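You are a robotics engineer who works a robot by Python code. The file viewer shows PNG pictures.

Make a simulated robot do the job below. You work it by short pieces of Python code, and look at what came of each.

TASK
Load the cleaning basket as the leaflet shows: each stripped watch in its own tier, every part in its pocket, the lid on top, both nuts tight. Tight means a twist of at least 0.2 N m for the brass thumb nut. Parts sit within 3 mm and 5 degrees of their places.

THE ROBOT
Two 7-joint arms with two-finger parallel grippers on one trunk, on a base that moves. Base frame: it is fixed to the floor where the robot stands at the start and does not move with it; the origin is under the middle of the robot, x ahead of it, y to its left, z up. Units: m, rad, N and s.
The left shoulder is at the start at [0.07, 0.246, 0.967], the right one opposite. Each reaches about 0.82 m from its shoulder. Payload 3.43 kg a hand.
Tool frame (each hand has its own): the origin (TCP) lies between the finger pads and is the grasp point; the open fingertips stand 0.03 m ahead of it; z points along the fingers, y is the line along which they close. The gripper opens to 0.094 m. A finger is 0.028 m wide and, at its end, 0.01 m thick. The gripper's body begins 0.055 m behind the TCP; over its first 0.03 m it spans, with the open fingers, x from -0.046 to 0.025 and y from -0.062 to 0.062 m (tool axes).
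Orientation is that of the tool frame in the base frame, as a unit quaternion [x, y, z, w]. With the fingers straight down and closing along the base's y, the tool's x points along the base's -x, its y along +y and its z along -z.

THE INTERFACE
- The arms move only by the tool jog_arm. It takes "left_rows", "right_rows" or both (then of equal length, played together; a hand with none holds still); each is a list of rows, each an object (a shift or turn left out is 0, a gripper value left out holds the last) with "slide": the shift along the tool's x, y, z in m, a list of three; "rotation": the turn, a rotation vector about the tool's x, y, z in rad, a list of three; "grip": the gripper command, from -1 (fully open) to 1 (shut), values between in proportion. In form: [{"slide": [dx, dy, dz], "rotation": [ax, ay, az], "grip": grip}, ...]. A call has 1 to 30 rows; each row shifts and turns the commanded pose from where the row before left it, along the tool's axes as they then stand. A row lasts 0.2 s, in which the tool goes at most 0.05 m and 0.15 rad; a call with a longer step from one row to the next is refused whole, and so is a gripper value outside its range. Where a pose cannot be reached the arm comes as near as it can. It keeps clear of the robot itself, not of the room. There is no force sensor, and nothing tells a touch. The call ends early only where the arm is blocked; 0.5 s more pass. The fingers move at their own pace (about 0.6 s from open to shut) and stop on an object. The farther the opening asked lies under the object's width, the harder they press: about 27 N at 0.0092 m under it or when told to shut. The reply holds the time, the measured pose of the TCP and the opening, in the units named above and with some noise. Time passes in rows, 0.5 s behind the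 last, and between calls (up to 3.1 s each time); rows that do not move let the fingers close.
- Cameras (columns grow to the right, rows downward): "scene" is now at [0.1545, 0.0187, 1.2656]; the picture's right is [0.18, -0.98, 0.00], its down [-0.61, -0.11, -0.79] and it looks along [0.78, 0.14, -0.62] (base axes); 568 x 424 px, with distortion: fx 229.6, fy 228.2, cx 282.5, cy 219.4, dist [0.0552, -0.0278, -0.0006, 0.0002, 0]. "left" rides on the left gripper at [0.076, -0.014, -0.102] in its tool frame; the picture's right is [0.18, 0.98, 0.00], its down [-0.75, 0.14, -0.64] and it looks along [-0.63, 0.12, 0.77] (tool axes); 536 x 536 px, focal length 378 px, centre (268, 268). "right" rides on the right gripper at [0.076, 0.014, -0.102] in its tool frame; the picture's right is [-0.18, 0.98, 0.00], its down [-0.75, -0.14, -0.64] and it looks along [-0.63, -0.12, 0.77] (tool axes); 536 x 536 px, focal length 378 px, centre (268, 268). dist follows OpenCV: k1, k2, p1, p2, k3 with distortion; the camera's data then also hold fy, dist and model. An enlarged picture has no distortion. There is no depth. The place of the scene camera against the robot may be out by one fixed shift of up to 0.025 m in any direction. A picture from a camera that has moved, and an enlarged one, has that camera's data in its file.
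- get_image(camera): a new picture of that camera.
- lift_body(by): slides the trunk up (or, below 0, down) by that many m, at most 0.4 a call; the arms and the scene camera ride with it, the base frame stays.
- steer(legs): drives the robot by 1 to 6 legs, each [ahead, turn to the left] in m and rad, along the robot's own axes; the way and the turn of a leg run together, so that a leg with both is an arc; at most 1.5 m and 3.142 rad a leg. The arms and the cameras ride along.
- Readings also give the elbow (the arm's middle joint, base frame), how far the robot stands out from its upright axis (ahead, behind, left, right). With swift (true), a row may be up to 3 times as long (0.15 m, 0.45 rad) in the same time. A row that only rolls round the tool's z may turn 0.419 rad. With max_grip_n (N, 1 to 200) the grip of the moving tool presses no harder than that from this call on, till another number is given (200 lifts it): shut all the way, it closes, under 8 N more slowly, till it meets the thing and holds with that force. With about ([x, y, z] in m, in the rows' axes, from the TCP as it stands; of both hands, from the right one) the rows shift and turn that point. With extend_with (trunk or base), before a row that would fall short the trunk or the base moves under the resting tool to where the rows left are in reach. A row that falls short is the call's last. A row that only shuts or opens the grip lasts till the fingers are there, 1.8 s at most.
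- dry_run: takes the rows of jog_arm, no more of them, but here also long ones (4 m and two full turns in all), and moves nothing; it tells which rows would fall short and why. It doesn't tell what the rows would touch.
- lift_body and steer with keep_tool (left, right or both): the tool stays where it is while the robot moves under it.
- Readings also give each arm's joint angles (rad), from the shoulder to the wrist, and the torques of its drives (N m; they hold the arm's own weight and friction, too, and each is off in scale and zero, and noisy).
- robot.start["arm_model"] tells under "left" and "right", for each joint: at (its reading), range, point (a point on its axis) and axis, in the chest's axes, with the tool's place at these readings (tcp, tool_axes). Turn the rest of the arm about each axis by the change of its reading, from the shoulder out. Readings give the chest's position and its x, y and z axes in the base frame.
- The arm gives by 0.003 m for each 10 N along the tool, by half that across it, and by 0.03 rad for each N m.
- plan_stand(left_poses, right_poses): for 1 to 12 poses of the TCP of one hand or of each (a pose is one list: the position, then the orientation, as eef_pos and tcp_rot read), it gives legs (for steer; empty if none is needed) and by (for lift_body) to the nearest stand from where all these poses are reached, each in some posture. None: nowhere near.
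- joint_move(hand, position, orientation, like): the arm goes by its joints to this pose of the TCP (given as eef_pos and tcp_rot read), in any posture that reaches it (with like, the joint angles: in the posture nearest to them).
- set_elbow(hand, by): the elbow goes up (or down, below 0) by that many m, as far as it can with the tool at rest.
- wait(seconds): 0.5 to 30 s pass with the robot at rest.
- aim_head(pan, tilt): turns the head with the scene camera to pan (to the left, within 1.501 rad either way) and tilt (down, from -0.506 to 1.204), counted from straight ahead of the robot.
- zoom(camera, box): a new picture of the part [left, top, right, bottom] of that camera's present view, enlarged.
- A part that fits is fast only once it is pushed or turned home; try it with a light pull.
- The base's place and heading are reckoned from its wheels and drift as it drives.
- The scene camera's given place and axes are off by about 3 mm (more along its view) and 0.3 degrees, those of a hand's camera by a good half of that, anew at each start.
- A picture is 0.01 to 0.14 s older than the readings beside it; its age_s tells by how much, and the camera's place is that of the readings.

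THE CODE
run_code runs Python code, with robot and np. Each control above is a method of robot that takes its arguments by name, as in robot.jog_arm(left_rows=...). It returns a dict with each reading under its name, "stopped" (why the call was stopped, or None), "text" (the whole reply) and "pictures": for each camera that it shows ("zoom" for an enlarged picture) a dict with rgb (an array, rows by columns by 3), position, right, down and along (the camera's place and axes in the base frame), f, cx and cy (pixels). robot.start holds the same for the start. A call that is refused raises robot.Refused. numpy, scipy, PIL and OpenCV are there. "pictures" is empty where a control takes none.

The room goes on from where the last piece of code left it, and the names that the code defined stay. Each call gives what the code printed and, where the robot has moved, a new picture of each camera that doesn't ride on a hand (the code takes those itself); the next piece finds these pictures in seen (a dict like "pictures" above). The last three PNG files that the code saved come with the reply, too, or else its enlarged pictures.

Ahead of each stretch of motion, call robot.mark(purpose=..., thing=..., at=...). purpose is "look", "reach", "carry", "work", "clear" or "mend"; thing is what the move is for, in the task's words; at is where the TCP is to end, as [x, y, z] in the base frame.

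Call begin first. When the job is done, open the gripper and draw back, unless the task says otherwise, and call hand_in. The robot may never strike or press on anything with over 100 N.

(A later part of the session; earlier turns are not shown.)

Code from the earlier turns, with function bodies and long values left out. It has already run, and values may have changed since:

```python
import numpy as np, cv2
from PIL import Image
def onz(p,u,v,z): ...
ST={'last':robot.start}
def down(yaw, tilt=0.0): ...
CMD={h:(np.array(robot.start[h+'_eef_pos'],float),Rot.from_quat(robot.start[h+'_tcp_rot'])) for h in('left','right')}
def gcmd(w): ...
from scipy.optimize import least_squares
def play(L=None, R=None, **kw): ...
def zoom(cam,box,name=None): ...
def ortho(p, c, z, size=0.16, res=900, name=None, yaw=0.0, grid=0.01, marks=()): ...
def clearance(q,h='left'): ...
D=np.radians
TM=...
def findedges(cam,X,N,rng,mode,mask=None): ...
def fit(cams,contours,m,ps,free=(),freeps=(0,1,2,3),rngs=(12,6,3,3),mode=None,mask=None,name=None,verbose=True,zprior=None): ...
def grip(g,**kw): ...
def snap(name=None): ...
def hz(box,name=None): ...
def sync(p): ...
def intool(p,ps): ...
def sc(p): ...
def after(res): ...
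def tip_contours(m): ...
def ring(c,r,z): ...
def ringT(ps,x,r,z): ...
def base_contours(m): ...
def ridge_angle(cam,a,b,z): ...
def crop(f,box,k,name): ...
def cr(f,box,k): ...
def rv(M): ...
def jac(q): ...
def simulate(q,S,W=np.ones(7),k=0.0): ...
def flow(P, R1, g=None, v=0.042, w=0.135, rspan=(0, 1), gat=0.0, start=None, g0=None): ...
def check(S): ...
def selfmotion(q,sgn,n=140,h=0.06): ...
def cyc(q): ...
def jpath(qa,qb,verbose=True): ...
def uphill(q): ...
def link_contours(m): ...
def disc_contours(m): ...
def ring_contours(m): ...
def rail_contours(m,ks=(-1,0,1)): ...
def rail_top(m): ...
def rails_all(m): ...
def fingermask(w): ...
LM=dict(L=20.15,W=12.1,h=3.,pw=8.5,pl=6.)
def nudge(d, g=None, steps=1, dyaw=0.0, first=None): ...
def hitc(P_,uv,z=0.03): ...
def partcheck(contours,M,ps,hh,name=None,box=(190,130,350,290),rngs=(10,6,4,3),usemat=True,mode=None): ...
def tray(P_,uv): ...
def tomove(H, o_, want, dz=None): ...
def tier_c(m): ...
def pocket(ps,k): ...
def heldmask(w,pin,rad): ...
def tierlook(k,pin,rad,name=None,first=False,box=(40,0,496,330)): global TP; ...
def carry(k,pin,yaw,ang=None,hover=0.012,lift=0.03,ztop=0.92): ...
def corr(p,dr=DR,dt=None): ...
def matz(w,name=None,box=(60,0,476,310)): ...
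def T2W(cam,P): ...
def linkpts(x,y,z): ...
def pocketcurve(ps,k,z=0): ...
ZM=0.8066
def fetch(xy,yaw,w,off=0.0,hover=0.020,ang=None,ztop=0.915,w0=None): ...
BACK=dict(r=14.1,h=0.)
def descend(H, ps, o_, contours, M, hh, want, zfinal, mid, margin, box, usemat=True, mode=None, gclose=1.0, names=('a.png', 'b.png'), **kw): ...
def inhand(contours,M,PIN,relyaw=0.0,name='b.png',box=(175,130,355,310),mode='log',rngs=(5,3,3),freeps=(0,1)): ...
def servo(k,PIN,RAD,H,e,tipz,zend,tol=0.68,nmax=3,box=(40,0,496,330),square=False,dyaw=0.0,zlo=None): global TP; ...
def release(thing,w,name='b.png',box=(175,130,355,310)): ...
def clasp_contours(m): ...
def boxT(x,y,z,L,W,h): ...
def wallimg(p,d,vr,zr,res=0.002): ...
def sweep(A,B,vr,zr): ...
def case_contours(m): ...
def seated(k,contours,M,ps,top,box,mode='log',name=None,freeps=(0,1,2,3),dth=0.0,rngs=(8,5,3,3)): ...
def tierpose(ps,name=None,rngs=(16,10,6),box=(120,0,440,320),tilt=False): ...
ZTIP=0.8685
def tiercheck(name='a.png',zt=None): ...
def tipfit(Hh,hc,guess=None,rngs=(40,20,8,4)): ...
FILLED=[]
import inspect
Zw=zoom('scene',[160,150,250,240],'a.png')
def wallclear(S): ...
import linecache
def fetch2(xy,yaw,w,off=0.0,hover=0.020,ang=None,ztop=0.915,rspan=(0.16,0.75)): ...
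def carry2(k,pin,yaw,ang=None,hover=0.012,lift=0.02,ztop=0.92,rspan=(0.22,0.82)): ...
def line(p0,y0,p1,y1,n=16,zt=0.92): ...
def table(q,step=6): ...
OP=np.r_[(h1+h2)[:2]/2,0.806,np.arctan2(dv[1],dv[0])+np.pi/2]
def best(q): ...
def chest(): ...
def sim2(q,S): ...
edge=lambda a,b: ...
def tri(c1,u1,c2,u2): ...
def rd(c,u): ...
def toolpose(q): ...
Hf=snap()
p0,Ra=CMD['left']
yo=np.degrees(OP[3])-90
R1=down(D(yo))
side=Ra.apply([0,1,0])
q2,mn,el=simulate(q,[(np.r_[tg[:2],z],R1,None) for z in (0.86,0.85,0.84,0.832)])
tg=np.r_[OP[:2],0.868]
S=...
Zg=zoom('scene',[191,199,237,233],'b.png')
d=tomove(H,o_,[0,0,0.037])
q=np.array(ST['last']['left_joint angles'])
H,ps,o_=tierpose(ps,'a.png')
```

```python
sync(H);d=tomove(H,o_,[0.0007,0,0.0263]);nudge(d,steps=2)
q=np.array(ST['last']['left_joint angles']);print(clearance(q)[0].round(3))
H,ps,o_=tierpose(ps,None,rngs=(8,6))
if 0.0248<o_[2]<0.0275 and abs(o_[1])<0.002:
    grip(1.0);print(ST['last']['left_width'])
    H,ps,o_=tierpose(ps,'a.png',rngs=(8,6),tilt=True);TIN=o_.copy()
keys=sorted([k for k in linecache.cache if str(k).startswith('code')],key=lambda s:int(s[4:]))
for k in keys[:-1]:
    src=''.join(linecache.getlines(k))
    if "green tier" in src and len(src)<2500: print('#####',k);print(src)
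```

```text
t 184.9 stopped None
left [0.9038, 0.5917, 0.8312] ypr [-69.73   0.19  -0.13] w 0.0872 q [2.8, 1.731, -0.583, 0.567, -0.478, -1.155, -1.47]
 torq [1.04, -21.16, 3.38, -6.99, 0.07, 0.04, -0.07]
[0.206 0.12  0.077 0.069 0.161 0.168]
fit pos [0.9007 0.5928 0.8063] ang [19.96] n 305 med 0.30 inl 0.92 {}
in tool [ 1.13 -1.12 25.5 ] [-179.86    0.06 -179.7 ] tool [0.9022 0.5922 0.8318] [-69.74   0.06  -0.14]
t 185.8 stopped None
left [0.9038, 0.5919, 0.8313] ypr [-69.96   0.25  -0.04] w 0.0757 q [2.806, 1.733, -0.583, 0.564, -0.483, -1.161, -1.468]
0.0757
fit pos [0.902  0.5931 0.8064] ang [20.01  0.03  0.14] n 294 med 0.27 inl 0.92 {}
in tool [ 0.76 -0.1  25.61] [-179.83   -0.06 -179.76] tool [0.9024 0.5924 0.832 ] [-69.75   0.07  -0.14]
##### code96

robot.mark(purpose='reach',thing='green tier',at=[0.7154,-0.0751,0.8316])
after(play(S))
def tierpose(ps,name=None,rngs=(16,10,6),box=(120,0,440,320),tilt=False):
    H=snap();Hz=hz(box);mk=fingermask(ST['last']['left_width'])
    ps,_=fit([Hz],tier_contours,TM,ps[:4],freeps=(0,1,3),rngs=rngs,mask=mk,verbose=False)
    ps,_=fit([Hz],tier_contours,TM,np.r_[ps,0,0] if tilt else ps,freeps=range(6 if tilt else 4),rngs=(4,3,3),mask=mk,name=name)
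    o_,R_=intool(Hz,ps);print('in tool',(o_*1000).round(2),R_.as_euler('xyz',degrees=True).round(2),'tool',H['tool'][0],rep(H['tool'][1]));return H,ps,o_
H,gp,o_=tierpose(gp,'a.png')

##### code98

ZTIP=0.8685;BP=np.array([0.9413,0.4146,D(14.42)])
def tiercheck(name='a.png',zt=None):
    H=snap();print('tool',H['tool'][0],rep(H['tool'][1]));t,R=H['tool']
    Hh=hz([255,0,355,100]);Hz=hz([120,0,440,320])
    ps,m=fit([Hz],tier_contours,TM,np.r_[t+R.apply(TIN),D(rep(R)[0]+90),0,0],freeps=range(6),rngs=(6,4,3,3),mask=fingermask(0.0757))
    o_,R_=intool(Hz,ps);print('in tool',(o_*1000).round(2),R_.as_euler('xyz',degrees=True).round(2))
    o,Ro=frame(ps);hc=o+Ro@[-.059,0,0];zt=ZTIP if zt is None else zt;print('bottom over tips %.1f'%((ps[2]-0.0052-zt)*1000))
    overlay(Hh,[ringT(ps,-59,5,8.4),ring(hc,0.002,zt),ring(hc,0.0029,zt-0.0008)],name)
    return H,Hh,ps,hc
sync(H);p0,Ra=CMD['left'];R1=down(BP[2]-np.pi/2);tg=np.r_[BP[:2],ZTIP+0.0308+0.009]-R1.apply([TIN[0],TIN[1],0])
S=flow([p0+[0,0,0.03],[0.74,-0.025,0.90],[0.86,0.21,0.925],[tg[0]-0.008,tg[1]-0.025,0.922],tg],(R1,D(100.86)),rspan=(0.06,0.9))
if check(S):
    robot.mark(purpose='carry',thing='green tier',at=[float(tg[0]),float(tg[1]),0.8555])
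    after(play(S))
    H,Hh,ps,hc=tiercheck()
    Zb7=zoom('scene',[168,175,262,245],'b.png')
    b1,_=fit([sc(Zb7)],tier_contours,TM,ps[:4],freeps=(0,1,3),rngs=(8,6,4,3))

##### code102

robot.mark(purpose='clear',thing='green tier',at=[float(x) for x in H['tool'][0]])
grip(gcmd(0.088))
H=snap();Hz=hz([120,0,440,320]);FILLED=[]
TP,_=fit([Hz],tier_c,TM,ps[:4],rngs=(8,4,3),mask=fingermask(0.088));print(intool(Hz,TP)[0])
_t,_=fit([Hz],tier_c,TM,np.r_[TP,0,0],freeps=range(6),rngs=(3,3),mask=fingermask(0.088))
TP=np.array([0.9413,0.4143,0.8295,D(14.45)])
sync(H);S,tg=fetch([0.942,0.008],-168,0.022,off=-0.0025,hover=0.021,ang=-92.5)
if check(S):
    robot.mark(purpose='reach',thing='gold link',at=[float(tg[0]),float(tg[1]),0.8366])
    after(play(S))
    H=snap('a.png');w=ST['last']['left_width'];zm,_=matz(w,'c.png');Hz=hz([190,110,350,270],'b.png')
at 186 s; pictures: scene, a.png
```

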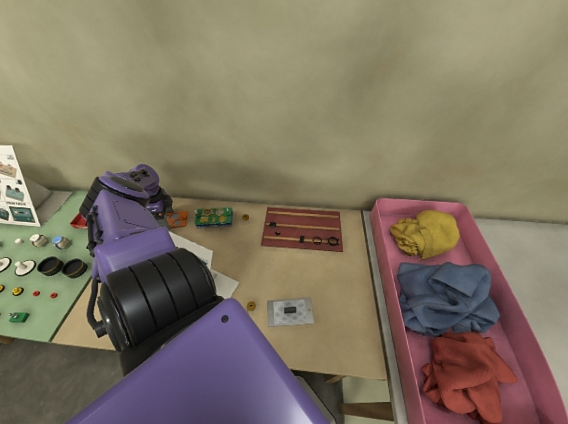

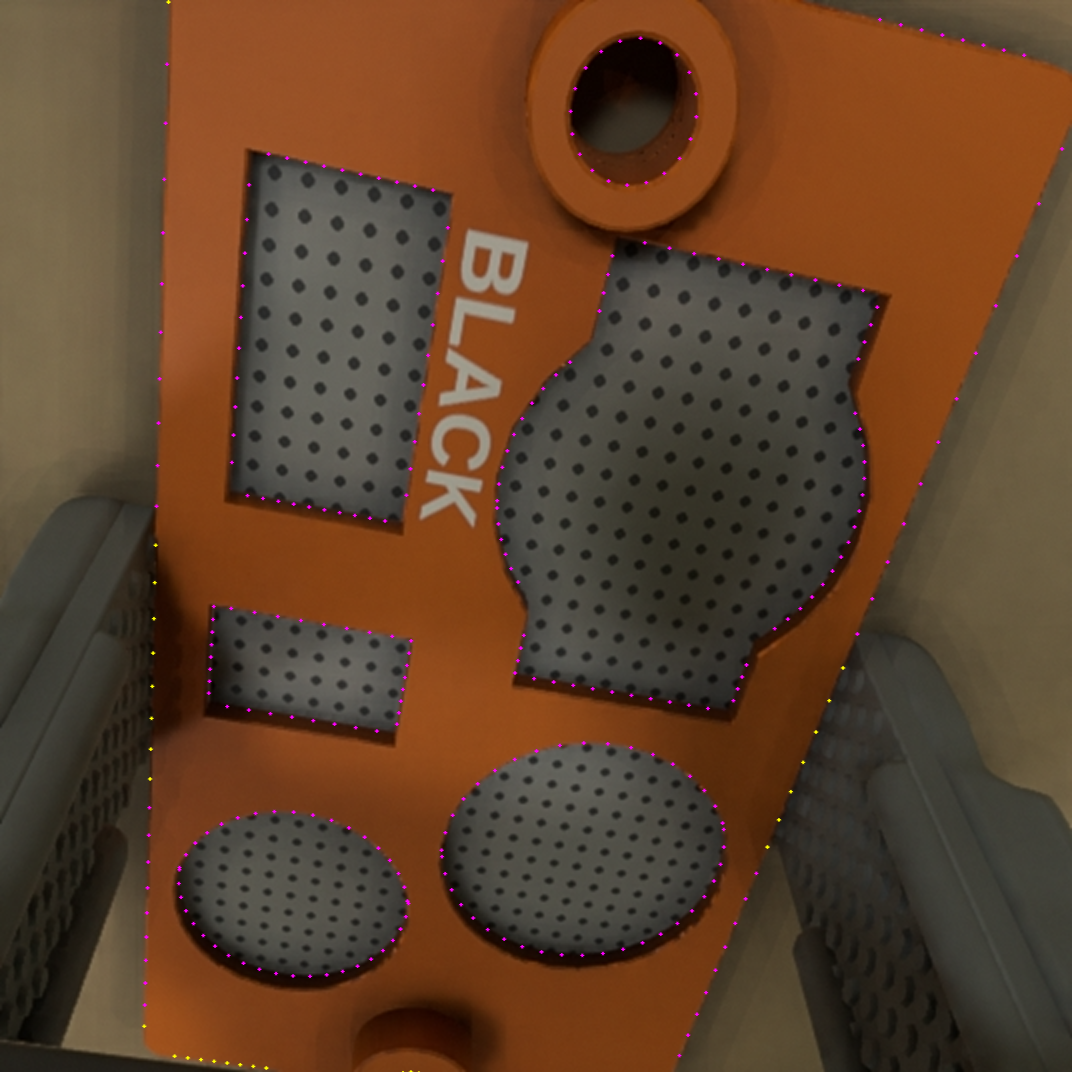

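```python
Zn=zoom('scene',[160,150,250,240],'b.png')
o1=ortho;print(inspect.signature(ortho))
A=cv2.cvtColor(Zw['rgb'],cv2.COLOR_RGB2GRAY).astype(np.float32);B=cv2.cvtColor(Zn['rgb'],cv2.COLOR_RGB2GRAY).astype(np.float32)
def shift(A,B,c,h=(14,10),s=8):
    x,y=c;T=cv2.resize(A[y-h[1]:y+h[1],x-h[0]:x+h[0]],None,fx=4,fy=4,interpolation=cv2.INTER_CUBIC);W=cv2.resize(B[y-h[1]-s:y+h[1]+s,x-h[0]-s:x+h[0]+s],None,fx=4,fy=4,interpolation=cv2.INTER_CUBIC)
    r=cv2.matchTemplate(W,T,cv2.TM_CCOEFF_NORMED);_,mx,_,l=cv2.minMaxLoc(r);return np.array(l)/4-s,mx
for nm,c,z in [('base left',(248,358),0.806),('base right',(398,352),0.806),('thin tip',(385,275),0.866),('nut2',(469,313),0.808)]:
    d,mx=shift(A,B,c);print(nm,d,round(mx,2),((onz(sc(Zn),*(np.array(c)+d),z)-onz(sc(Zw),*c,z))*1000).round(2))
Image.fromarray(np.vstack([Zw['rgb'][240:400],Zn['rgb'][240:400]])).resize((1136,640),Image.BICUBIC).save('a.png')
a_,b_=onz(sc(Zg),56,137,ZTIP),onz(sc(Zg),444,112,ZTIP);print(a_,b_,(a_+b_)/2,np.degrees(np.arctan2(*(b_-a_)[[1,0]]))+90)
```

```text
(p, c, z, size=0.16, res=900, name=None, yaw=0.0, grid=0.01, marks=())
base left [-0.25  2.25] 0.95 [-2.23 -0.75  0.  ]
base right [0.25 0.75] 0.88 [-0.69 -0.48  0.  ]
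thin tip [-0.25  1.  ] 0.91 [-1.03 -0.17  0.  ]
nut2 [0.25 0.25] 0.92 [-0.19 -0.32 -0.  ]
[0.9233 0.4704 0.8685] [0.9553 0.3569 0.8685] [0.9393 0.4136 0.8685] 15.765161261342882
at 186 s; pictures: b.png, a.png
```

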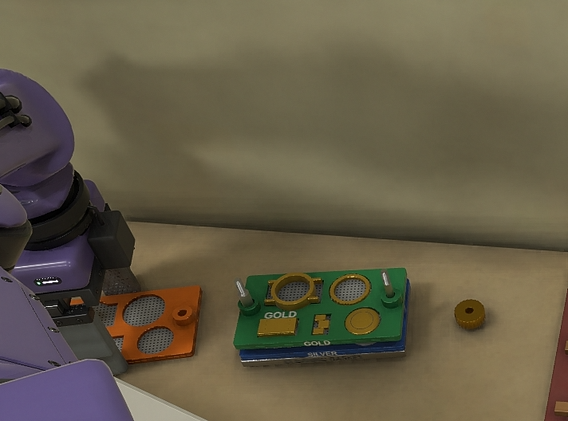

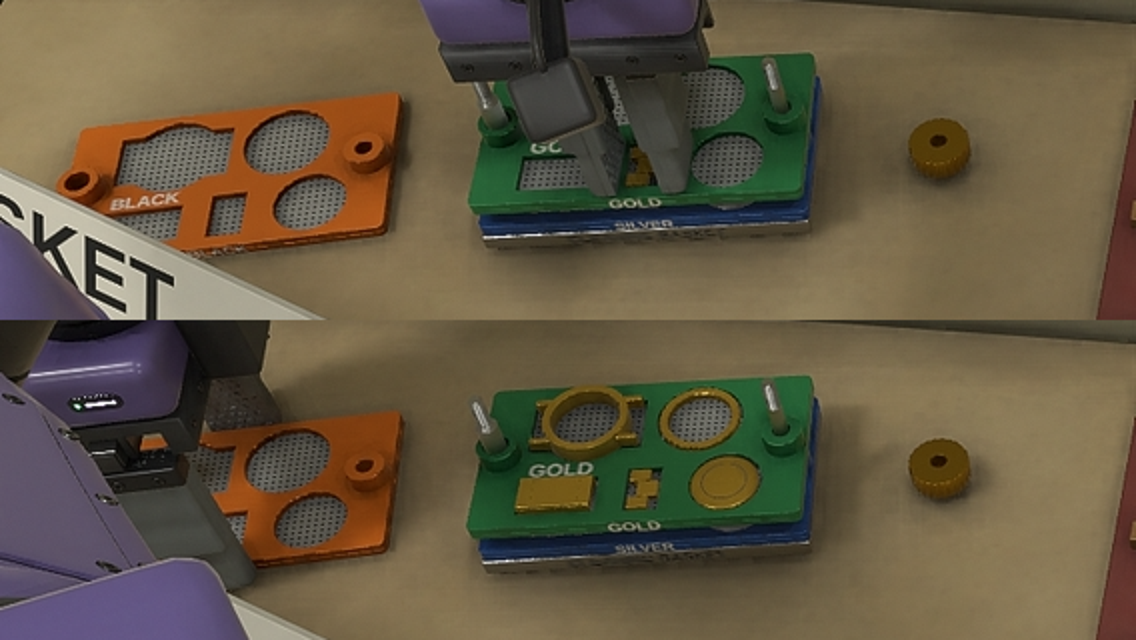

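```python
BP=np.array([0.9400,0.4142,D(15.0)])
sync(H);p0,Ra=CMD['left'];R1=down(BP[2]-np.pi/2+D(0.24));tg=np.r_[BP[:2],ZTIP+0.0308+0.009]-R1.apply([TIN[0],TIN[1],0])
S=flow([p0+[0,-0.001,0.025],[0.905,0.578,0.895],[0.913,0.535,0.918],[0.934,0.44,0.917],tg],R1,rspan=(0.2,0.9))
q=np.array(ST['last']['left_joint angles'])
for s in S:
    q,mn,el=simulate(q,[s]);print(s[0].round(3),q.round(2),mn)
check(S)
robot.mark(purpose='carry',thing='orange tier',at=[float(tg[0]),float(tg[1]),0.871])
after(play(S))
H,Hh,ps,hc=tiercheck()
Zb8=zoom('scene',[185,180,245,235],'b.png')
```

```text
[0.902 0.592 0.85 ] [ 2.6   1.61 -0.59  0.68 -0.26 -1.1  -1.52] 0.09
[0.904 0.585 0.882] [ 2.47  1.39 -0.8   0.84  0.16 -1.02 -1.66] 0.128
[0.908 0.559 0.91 ] [ 2.54  1.23 -0.96  1.03  0.28 -0.96 -1.71] 0.139
[0.916 0.522 0.918] [ 2.54  1.12 -0.94  1.18  0.26 -0.88 -1.7 ] 0.151
[0.924 0.483 0.918] [ 2.5   1.05 -0.87  1.27  0.23 -0.82 -1.66] 0.169
[0.933 0.445 0.917] [ 2.46  0.99 -0.8   1.35  0.2  -0.77 -1.62] 0.188
[0.938 0.422 0.912] [ 2.41  0.96 -0.74  1.37  0.19 -0.74 -1.58] 0.199
[0.94  0.413 0.908] [ 2.38  0.95 -0.71  1.38  0.19 -0.73 -1.57] 0.204
sim q [ 2.384  0.95  -0.711  1.377  0.19  -0.732 -1.57 ] min clear 0.09 elbow [0.741 0.317 1.351] rows 8
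every row is in reach
t 188.0 stopped None
left [0.9398, 0.413, 0.9057] ypr [-74.72   0.05   0.25] w 0.0757 q [2.381, 0.953, -0.705, 1.382, 0.176, -0.717, -1.564]
 torq [6.56, -13.49, 0.38, -7.59, 0.01, 0.06, 0.01] elbow [0.7403, 0.3179, 1.3493] leaflet clear [0.24 0.24 0.24 0.21 0.23 0.2 ]
tool [0.9399 0.4131 0.907 ] [-74.69   0.08   0.18]
fit pos [0.9397 0.4137 0.8812] ang [15.02  0.34  0.01] n 293 med 0.30 inl 0.88 {}
in tool [ 0.56 -0.08 25.84] [-179.85    0.07 -179.7 ]
bottom over tips 7.5
at 188 s; pictures: scene, a.png, b.png
```

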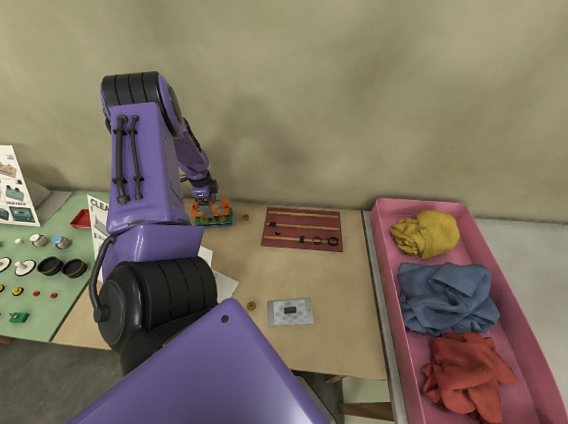

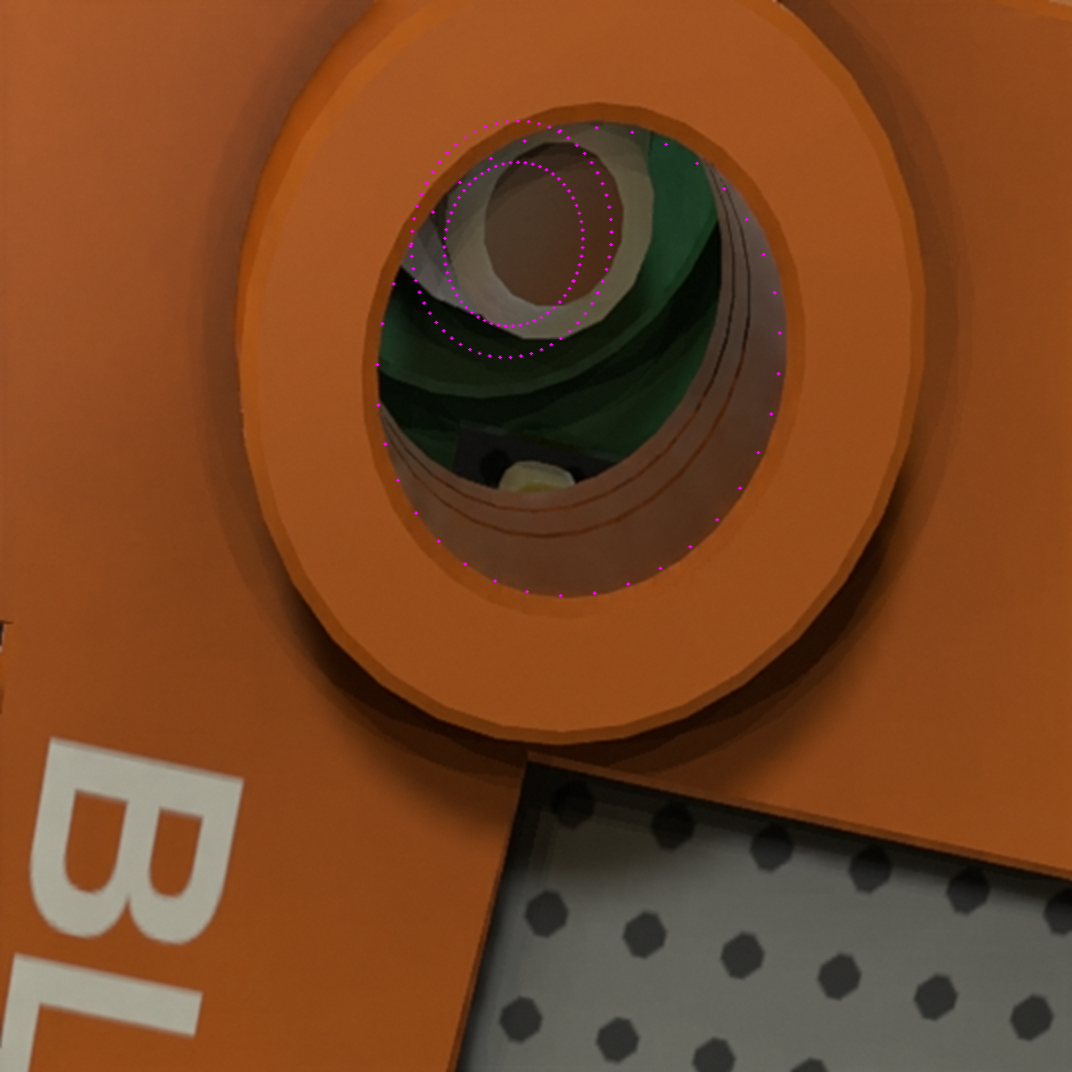

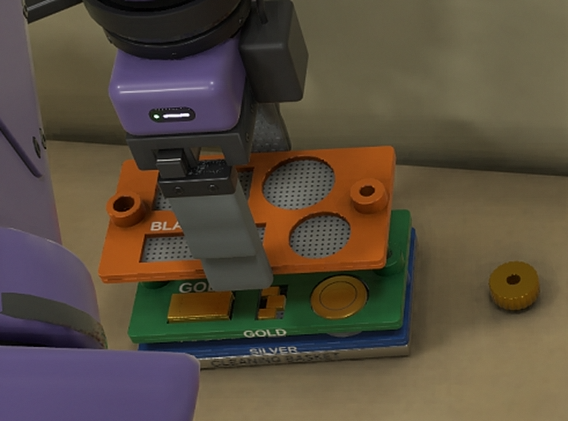

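```python
e,pt=tipfit(Hh,hc,(277,112),rngs=(8,4,3))
Sb=sc(Zb8)
def edgeang(a,b,z):
    A_,B_=onz(Sb,*a,z),onz(Sb,*b,z);return np.degrees(np.arctan2(*(B_-A_)[[1,0]]))+90
def linefit(cam,a,b,z,rng=3):
    X=onz(cam,*a,z)+np.linspace(0,1,60)[:,None]*(onz(cam,*b,z)-onz(cam,*a,z));d=X[-1]-X[0];d/=np.linalg.norm(d);N=np.tile([d[1],-d[0],0],(60,1))
    E,n,ok,_=findedges(cam,X,N,rng,'chroma',None);P=np.array([onz(cam,*u,z) for u in E[ok]]);s=(P-X[0])@d;t_=(P-X[0])@N[0]
    r=least_squares(lambda x:(x[0]+x[1]*s-t_)*1000,[0,0],loss='cauchy',f_scale=0.15);return np.degrees(np.arctan2(d[1],d[0])-r.x[1])+90,np.median(abs(r.fun))
print('orange front',linefit(Sb,(104,282),(382,267),ps[2]-0.0052),'green front',linefit(Sb,(134,343),(400,335),0.8256))
```

```text
fit pos [0.9253 0.4716 0.8685] ang [0.] n 38 med 0.21 inl 1.00 {}
tip-hole mm [0.8  0.93] tool [0.69 1.02]
orange front (np.float64(14.700040784796897), np.float64(0.13193697474579336)) green front (np.float64(14.415330368754894), np.float64(0.20459764461377736))
at 188 s; pictures: none, as the robot has not moved
```

```python
sync(H);nudge(np.r_[e[:2],-0.0058],first=0.5,steps=1,dyaw=D(-0.1))
H,Hh,ps,hc=tiercheck()
try: e,pt=tipfit(Hh,hc,None,rngs=(24,12,6,3))
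except Exception as ex: print(ex)
```

```text
t 188.9 stopped None
left [0.9423, 0.4138, 0.9005] ypr [-74.79   0.05   0.25] w 0.0757 q [2.361, 0.967, -0.686, 1.363, 0.173, -0.719, -1.564]
 torq [6.44, -12.52, 0.43, -8.06, -0.01, 0.05, -0.03]
tool [0.9408 0.415  0.902 ] [-74.65   0.12   0.38]
fit pos [0.9407 0.4156 0.8762] ang [15.05  0.54  0.05] n 293 med 0.30 inl 0.88 {}
in tool [ 0.56 -0.08 25.84] [-179.84    0.07 -179.7 ]
bottom over tips 2.5
fit pos [0.9253 0.4729 0.8685] ang [0.] n 21 med 0.75 inl 0.52 {}
tip-hole mm [-0.1  0.3] tool [ 0.32 -0.01]
at 189 s; pictures: scene, a.png
```

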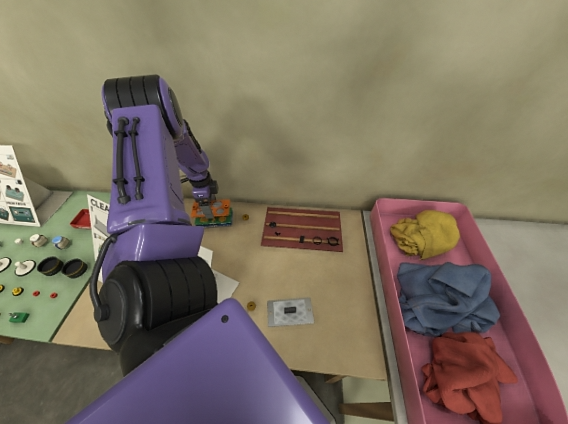

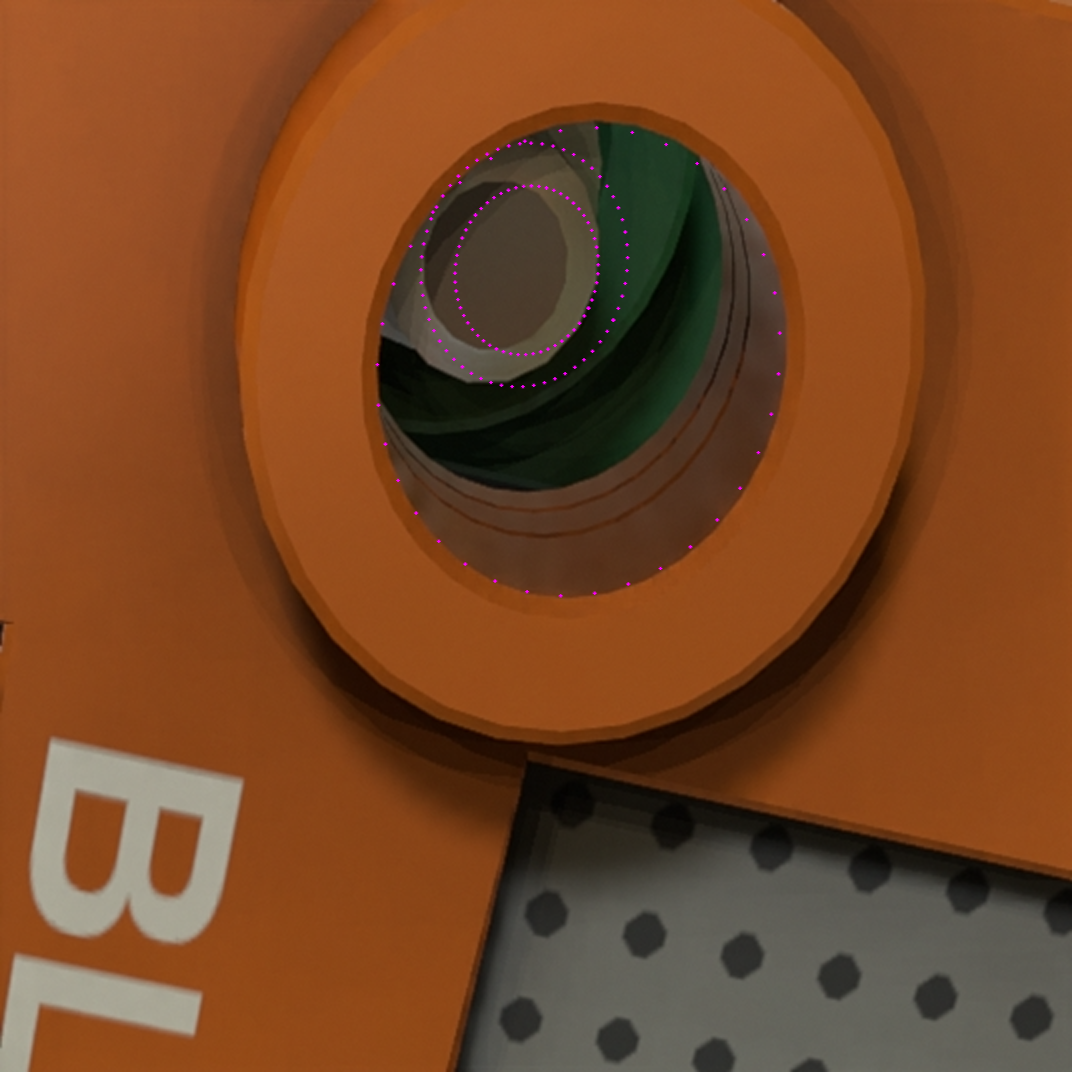

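```python
e,pt=tipfit(Hh,hc,(248,133),rngs=(6,4,3))
p,R=CMD['left'];sync(H);p,R=CMD['left'];dd=np.r_[e[:2]*0.85,0]
S=[(p+dd+[0,0,-0.001],R,None),(p+dd+[0,0,-0.003],R,None),(p+dd+[0,0,-0.0055],R,None),(p+dd+[0,0,-0.009],R,None),(p+dd+[0,0,-0.014],R,None)]
after(play(S))
H,Hh,ps,hc=tiercheck()
Zb8=zoom('scene',[185,180,245,235],'b.png')
```

```text
fit pos [0.9245 0.4723 0.8685] ang [0.] n 38 med 0.20 inl 1.00 {}
tip-hole mm [-0.83 -0.28] tool [-0.05 -0.88]
t 190.3 stopped None
left [0.9414, 0.4153, 0.8872] ypr [-75.05   0.05   0.25] w 0.0757 q [2.316, 0.993, -0.644, 1.344, 0.157, -0.695, -1.569]
 torq [5.91, -10.91, 0.19, -6.34, -0.15, -0.46, -0.09] elbow [0.7419, 0.3253, 1.339] leaflet clear [0.24 0.23 0.23 0.21 0.23 0.21]
tool [0.9401 0.4135 0.8869] [-74.99   0.08   0.36]
fit pos [0.9401 0.4142 0.8611] ang [14.72  0.49  0.03] n 294 med 0.29 inl 0.87 {}
in tool [ 0.61 -0.08 25.78] [-179.87    0.06 -179.71]
bottom over tips -12.6
at 190 s; pictures: scene, a.png, b.png
```

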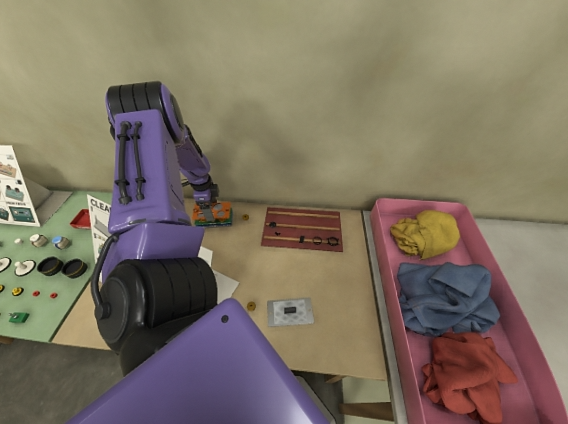

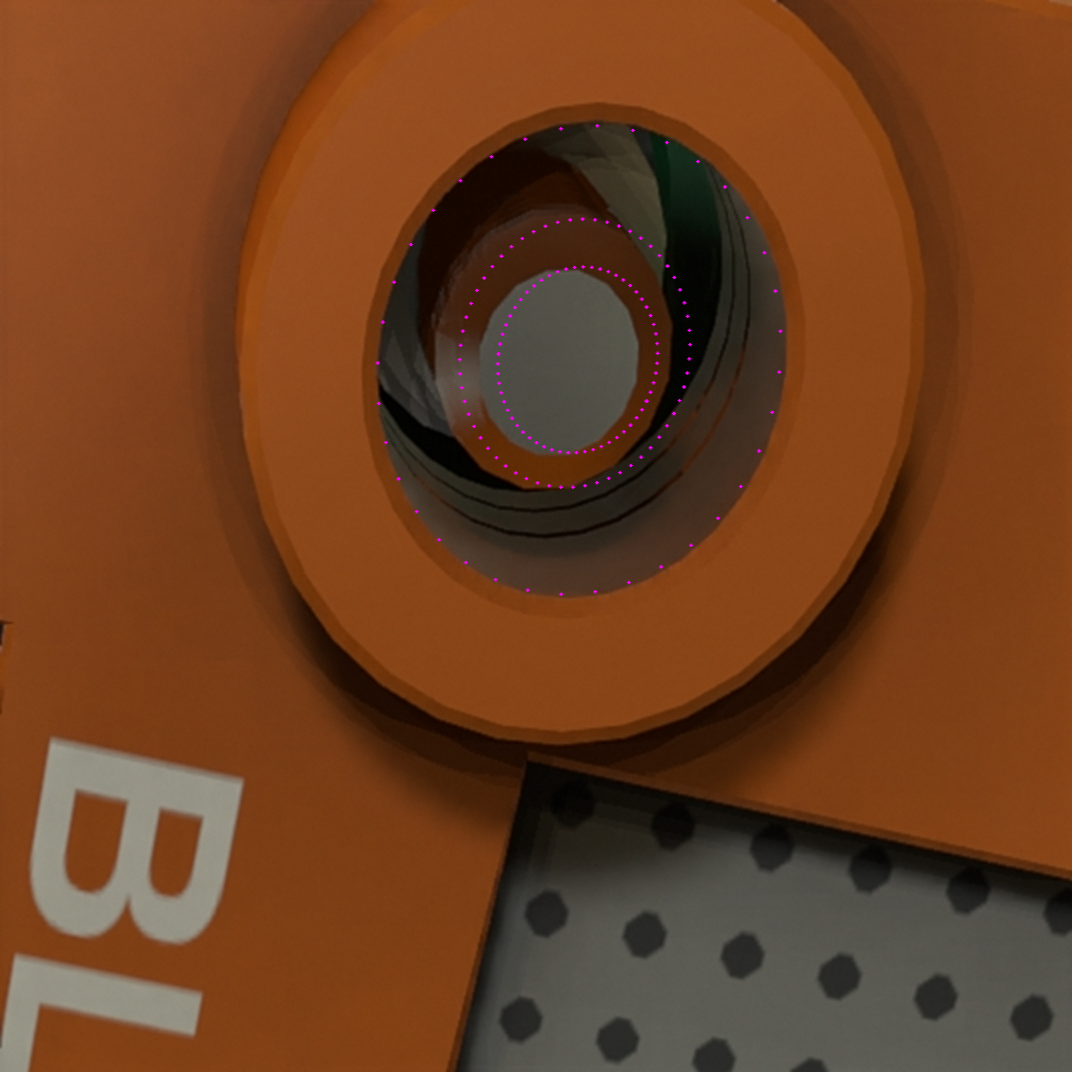

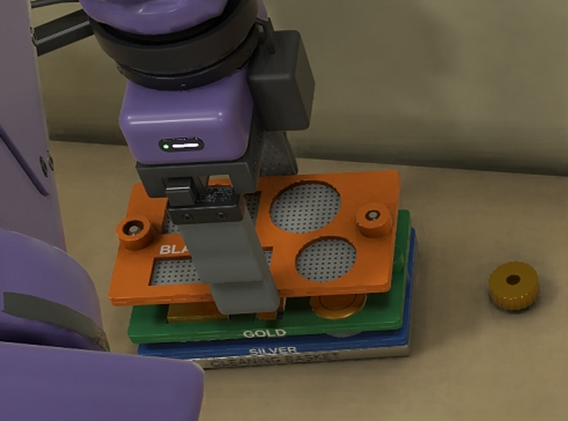

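```python
sync(H);p,R=CMD['left'];dd=R.apply([0,-0.0005,0])*[1,1,0]
S=[(p+dd+[0,0,-z],R,None) for z in (0.002,0.005,0.0085,0.012,0.0145,0.0155)]
after(play(S))
H,Hh,ps,hc=tiercheck()
Zb8=zoom('scene',[185,180,245,235],'b.png')
```

```text
t 191.9 stopped None
left [0.9406, 0.4142, 0.8711] ypr [-74.89   0.12   0.34] w 0.0757 q [2.251, 1.023, -0.586, 1.312, 0.143, -0.679, -1.566]
 torq [5.91, -10.42, 0.31, -5.81, -0.19, -0.57, -0.1] elbow [0.7496, 0.3234, 1.3233] leaflet clear [0.23 0.23 0.22 0.2  0.23 0.22]
tool [0.941  0.4139 0.8726] [-74.86   0.02   0.46]
fit pos [0.9409 0.4145 0.8468] ang [14.85  0.66  0.02] n 290 med 0.30 inl 0.85 {}
in tool [ 0.57 -0.09 25.8 ] [-179.8     0.   -179.72]
bottom over tips -26.9
at 192 s; pictures: scene, a.png, b.png
```

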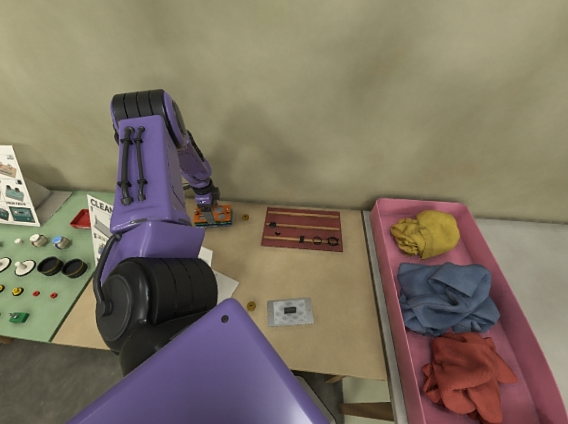

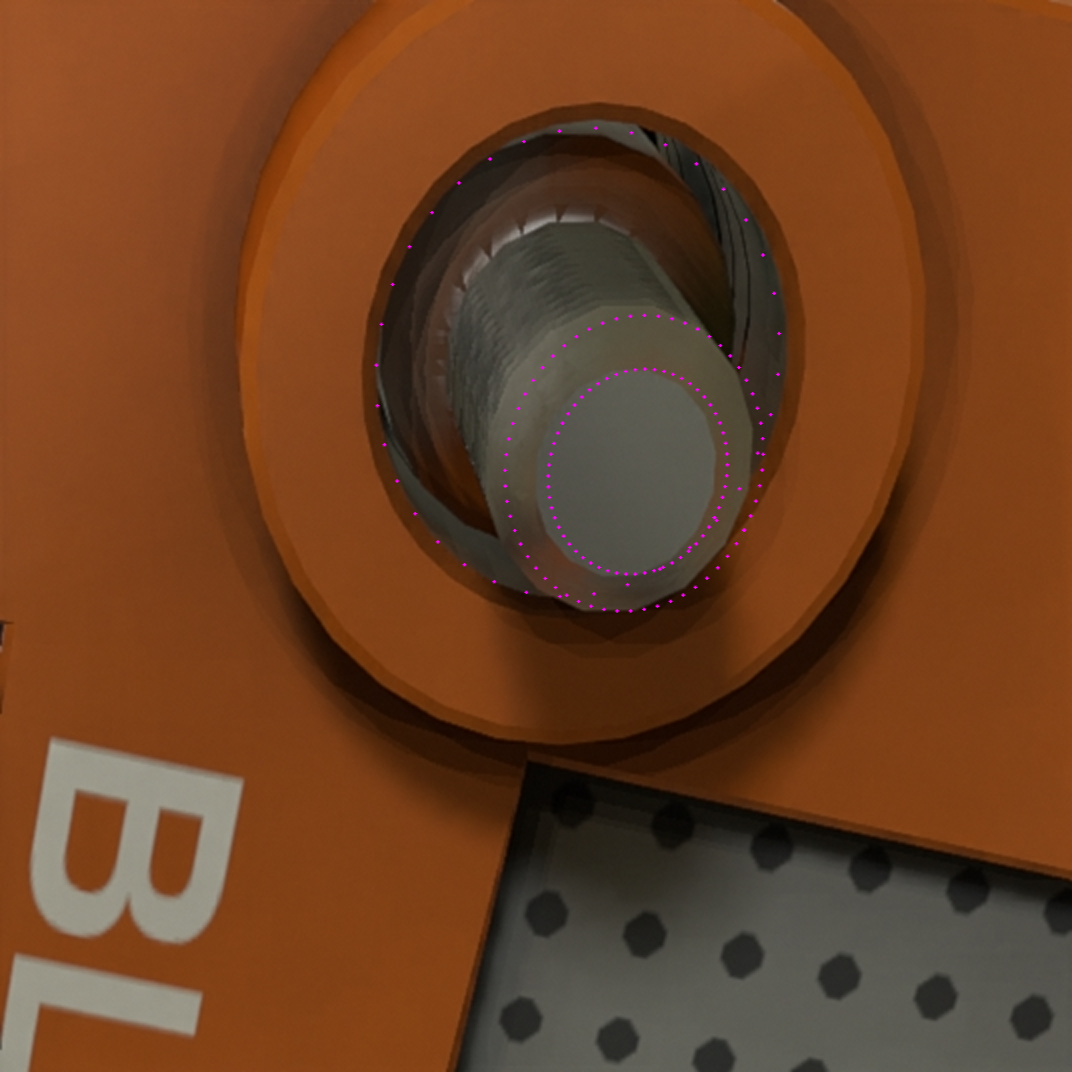

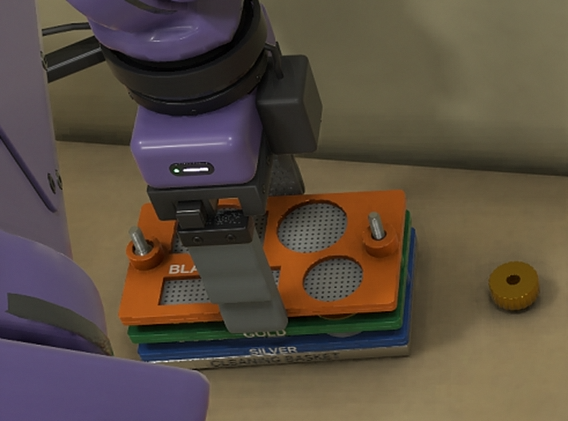

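```python
robot.mark(purpose='clear',thing='orange tier',at=[float(x) for x in H['tool'][0]])
grip(gcmd(0.088))
H=snap();Hz=hz([120,0,440,320]);FILLED=[]
TP,_=fit([Hz],tier_c,TM,ps[:4],rngs=(8,4,3),mask=fingermask(0.088));print(intool(Hz,TP)[0])
_t,_=fit([Hz],tier_c,TM,np.r_[TP,0,0],freeps=range(6),rngs=(3,3),mask=fingermask(0.088),name='a.png')
Zb9=zoom('scene',[185,180,245,235],'b.png')
Zm=zoom('scene',[258,205,308,255],'c.png');print(ST['last']['left_joint torques'])
keys=sorted([k for k in linecache.cache if str(k).startswith('code')],key=lambda s:int(s[4:]))
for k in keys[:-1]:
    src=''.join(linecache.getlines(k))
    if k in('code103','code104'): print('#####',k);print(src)
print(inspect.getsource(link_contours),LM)
```

```text
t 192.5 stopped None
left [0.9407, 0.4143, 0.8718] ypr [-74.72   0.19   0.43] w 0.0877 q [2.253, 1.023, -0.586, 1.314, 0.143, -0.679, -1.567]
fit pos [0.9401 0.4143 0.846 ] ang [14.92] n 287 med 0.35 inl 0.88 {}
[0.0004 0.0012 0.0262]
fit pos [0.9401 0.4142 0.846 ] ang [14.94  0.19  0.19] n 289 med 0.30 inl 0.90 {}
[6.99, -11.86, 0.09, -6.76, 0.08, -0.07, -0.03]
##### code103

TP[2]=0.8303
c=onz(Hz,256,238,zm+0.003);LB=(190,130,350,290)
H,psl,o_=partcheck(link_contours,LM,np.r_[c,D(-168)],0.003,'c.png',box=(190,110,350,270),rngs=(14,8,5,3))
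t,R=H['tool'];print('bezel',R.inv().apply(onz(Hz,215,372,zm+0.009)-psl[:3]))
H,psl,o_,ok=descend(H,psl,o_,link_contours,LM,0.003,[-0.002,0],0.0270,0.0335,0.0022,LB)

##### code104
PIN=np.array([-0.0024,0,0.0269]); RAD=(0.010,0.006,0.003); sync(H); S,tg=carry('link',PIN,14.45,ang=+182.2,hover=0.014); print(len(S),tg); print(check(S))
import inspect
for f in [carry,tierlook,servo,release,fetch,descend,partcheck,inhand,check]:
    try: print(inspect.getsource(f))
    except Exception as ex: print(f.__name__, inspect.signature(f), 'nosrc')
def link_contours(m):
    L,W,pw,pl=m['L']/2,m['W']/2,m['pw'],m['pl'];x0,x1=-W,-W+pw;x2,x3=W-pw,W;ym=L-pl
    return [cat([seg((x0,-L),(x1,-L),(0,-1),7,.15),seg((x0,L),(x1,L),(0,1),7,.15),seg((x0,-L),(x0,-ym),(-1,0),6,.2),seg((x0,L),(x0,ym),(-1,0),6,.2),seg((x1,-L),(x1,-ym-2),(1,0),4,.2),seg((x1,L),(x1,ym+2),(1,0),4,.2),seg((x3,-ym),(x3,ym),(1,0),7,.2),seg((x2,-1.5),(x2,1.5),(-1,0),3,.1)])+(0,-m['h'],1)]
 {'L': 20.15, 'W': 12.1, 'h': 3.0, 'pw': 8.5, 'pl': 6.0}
at 193 s; pictures: scene, a.png, b.png, c.png
```

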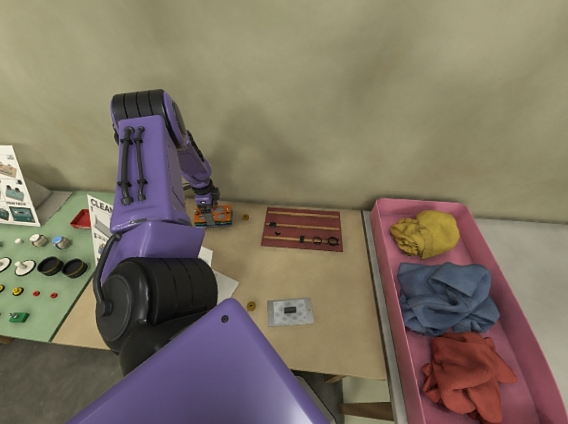

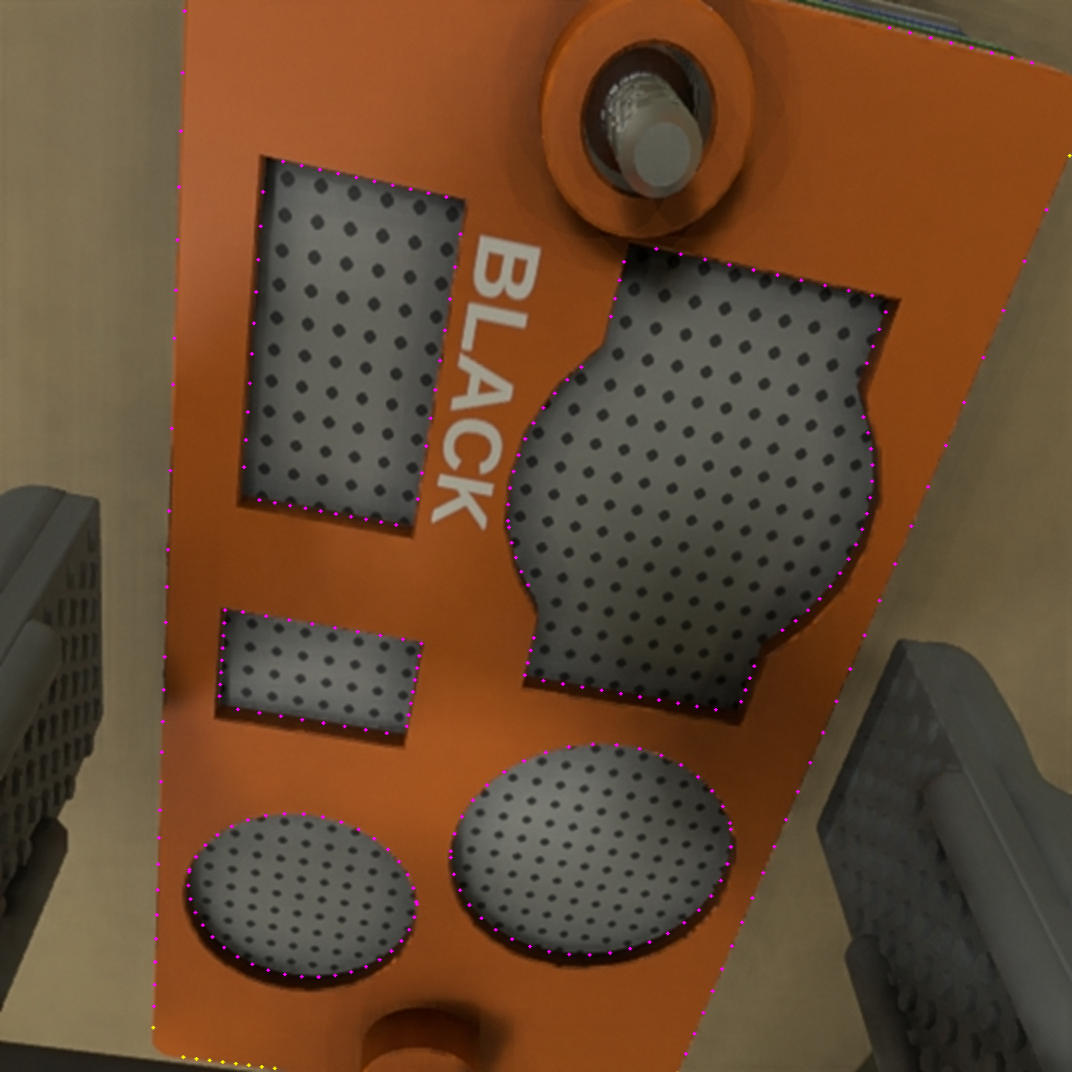

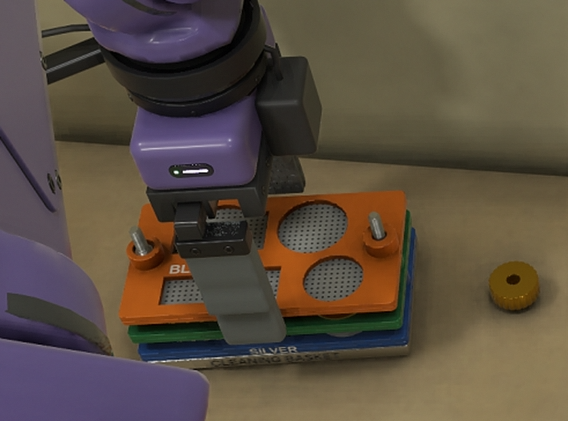

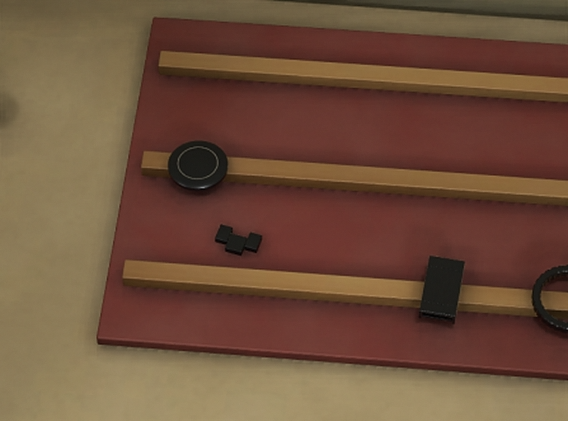

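```python
Sm=sc(Zm);c=onz(Sm,238,239,ZM+0.003)
pl,_=fit([Sm],link_contours,LM,np.r_[c,D(-96)],freeps=(0,1,3),rngs=(5,3,2),mode='log',name='a.png')
q=np.array(ST['last']['left_joint angles']);PL=np.r_[pl[:2],0.85];PP=np.r_[pocket(TP,'link')[:2],0.885];p0=H['tool'][0]
for ya,yb in((-6,105),(-186,-75),(-96,15)):
    q1_,m1,l1,_,e1=sim2(q,line(p0,-75,PL,ya));q2_,m2,l2,_,e2=sim2(q1_,line(PL,ya,PP,yb));q3_,m3,l3,_,e3=sim2(q2_,line(PP,yb,[0.951,0.18,0.85],-84 if yb<50 else 96));q4_,m4,l4,_,e4=sim2(q3_,line([0.951,0.18,0.85],-84 if yb<50 else 96,[0.93,0.38,0.885],-62))
    print(ya,yb);print('  pick',q1_.round(2),m1,l1);print('  place',q2_.round(2),m2,l2);print('  back',q3_.round(2),m3,l3);print('  backp',q4_.round(2),m4,l4)
```

```text
fit pos [0.9155 0.1547 0.8096] ang [-97.58] n 47 med 0.28 inl 1.00 {}
-6 105
  pick [ 1.97  0.31 -0.39  1.62  0.74 -0.48 -0.34] 0.194 0.57
  place [ 1.94  0.65 -0.82  1.45  1.17 -0.84  1.02] 0.207 0.62
  back [ 1.81  0.2  -0.59  1.46  1.19 -0.74  1.29] 0.212 0.56
  backp [ 2.28  0.88 -0.64  1.46  0.27 -0.62 -1.39] 0.183 0.56
-186 -75
  pick [ 2.09  0.74 -0.08  1.62 -0.56 -0.5  -2.52] 0.206 0.48
  place [ 2.37  0.97 -0.7   1.45  0.14 -0.63 -1.6 ] 0.188 0.48
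  back [ 1.99  0.56 -0.26  1.46  0.21 -0.53 -1.34] 0.189 0.52
  backp [ 2.28  0.89 -0.64  1.46  0.24 -0.62 -1.38] 0.193 0.59
-96 15
  pick [ 2.04  0.51 -0.24  1.62  0.11 -0.41 -1.47] 0.205 0.55
  place [ 2.12  0.78 -0.75  1.45  0.76 -0.7  -0.39] 0.159 0.68
  back [ 1.98  0.55 -0.27  1.46  0.22 -0.53 -1.36] 0.161 0.73
  backp [ 2.28  0.89 -0.64  1.46  0.26 -0.62 -1.39] 0.193 0.6
at 193 s; pictures: a.png
```

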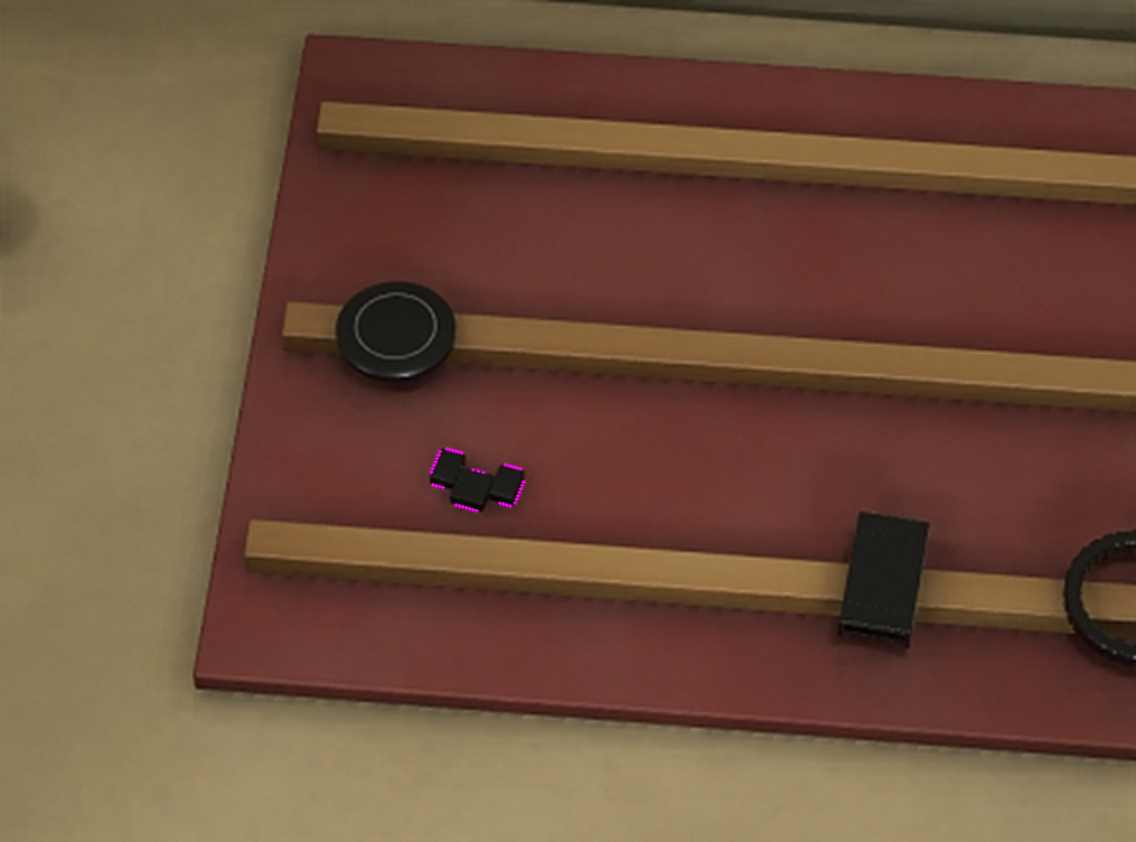

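```python
TP=np.array([0.9403,0.4142,0.8455,D(14.93)])
xy=onz(Sm,198,165,ZM+0.008)[:2];print(xy)
sync(H);S,tg=fetch(xy,-84,0.036,off=-0.006,hover=0.021)
S=[(p,R,(g if p[2]>0.905 or i>3 else None)) for i,(p,R,g) in enumerate(S)]
for s in S: print(s[0].round(3),s[2])
if check(S) and wallclear(S)>0.01:
    robot.mark(purpose='reach',thing='black case back',at=[float(tg[0]),float(tg[1]),0.8425])
    after(play(S))
    H,ps,o_=partcheck(disc_contours,BACK,np.r_[xy,ZM+0.008,0],0.008,'a.png',rngs=(16,10,6,3),box=(190,120,350,280))
    Hw=snap('b.png')
```

```text
[0.9498 0.18  ]
[0.939 0.413 0.89 ] None
[0.94  0.394 0.914] None
[0.942 0.355 0.915] 0.23404255319148937
[0.943 0.316 0.915] 0.23404255319148937
[0.945 0.277 0.912] 0.23404255319148937
[0.947 0.24  0.897] 0.23404255319148937
[0.948 0.205 0.881] 0.23404255319148937
[0.949 0.186 0.867] 0.23404255319148937
[0.949 0.186 0.858] 0.23404255319148937
sim q [ 2.022  0.566 -0.28   1.491  0.189 -0.529 -1.345] min clear 0.205 elbow [0.775 0.185 1.335] rows 9
every row is in reach
t 194.9 stopped None
left [0.9493, 0.1857, 0.8572] ypr [-84.49   0.1   -0.4 ] w 0.0354 q [2.025, 0.562, -0.284, 1.491, 0.199, -0.541, -1.353]
 torq [11.56, -4.51, 0.06, -6.68, 0.01, -0.02, -0.02] elbow [0.7753, 0.1822, 1.3353] leaflet clear [0.24 0.23 0.27 0.26 0.3  0.29]
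fit pos [0.9652 0.069  0.8135] ang [5.65] n 173 med 0.28 inl 0.91 {}
fit pos [0.9513 0.181  0.8155] ang [-32.33] n 51 med 0.45 inl 0.84 {}
in tool mm [-5.02  2.51 42.91] rel yaw 52.14 tool [0.9485 0.1858 0.8584] [-84.47  -0.01  -0.25]
at 195 s; pictures: scene, a.png, b.png
```

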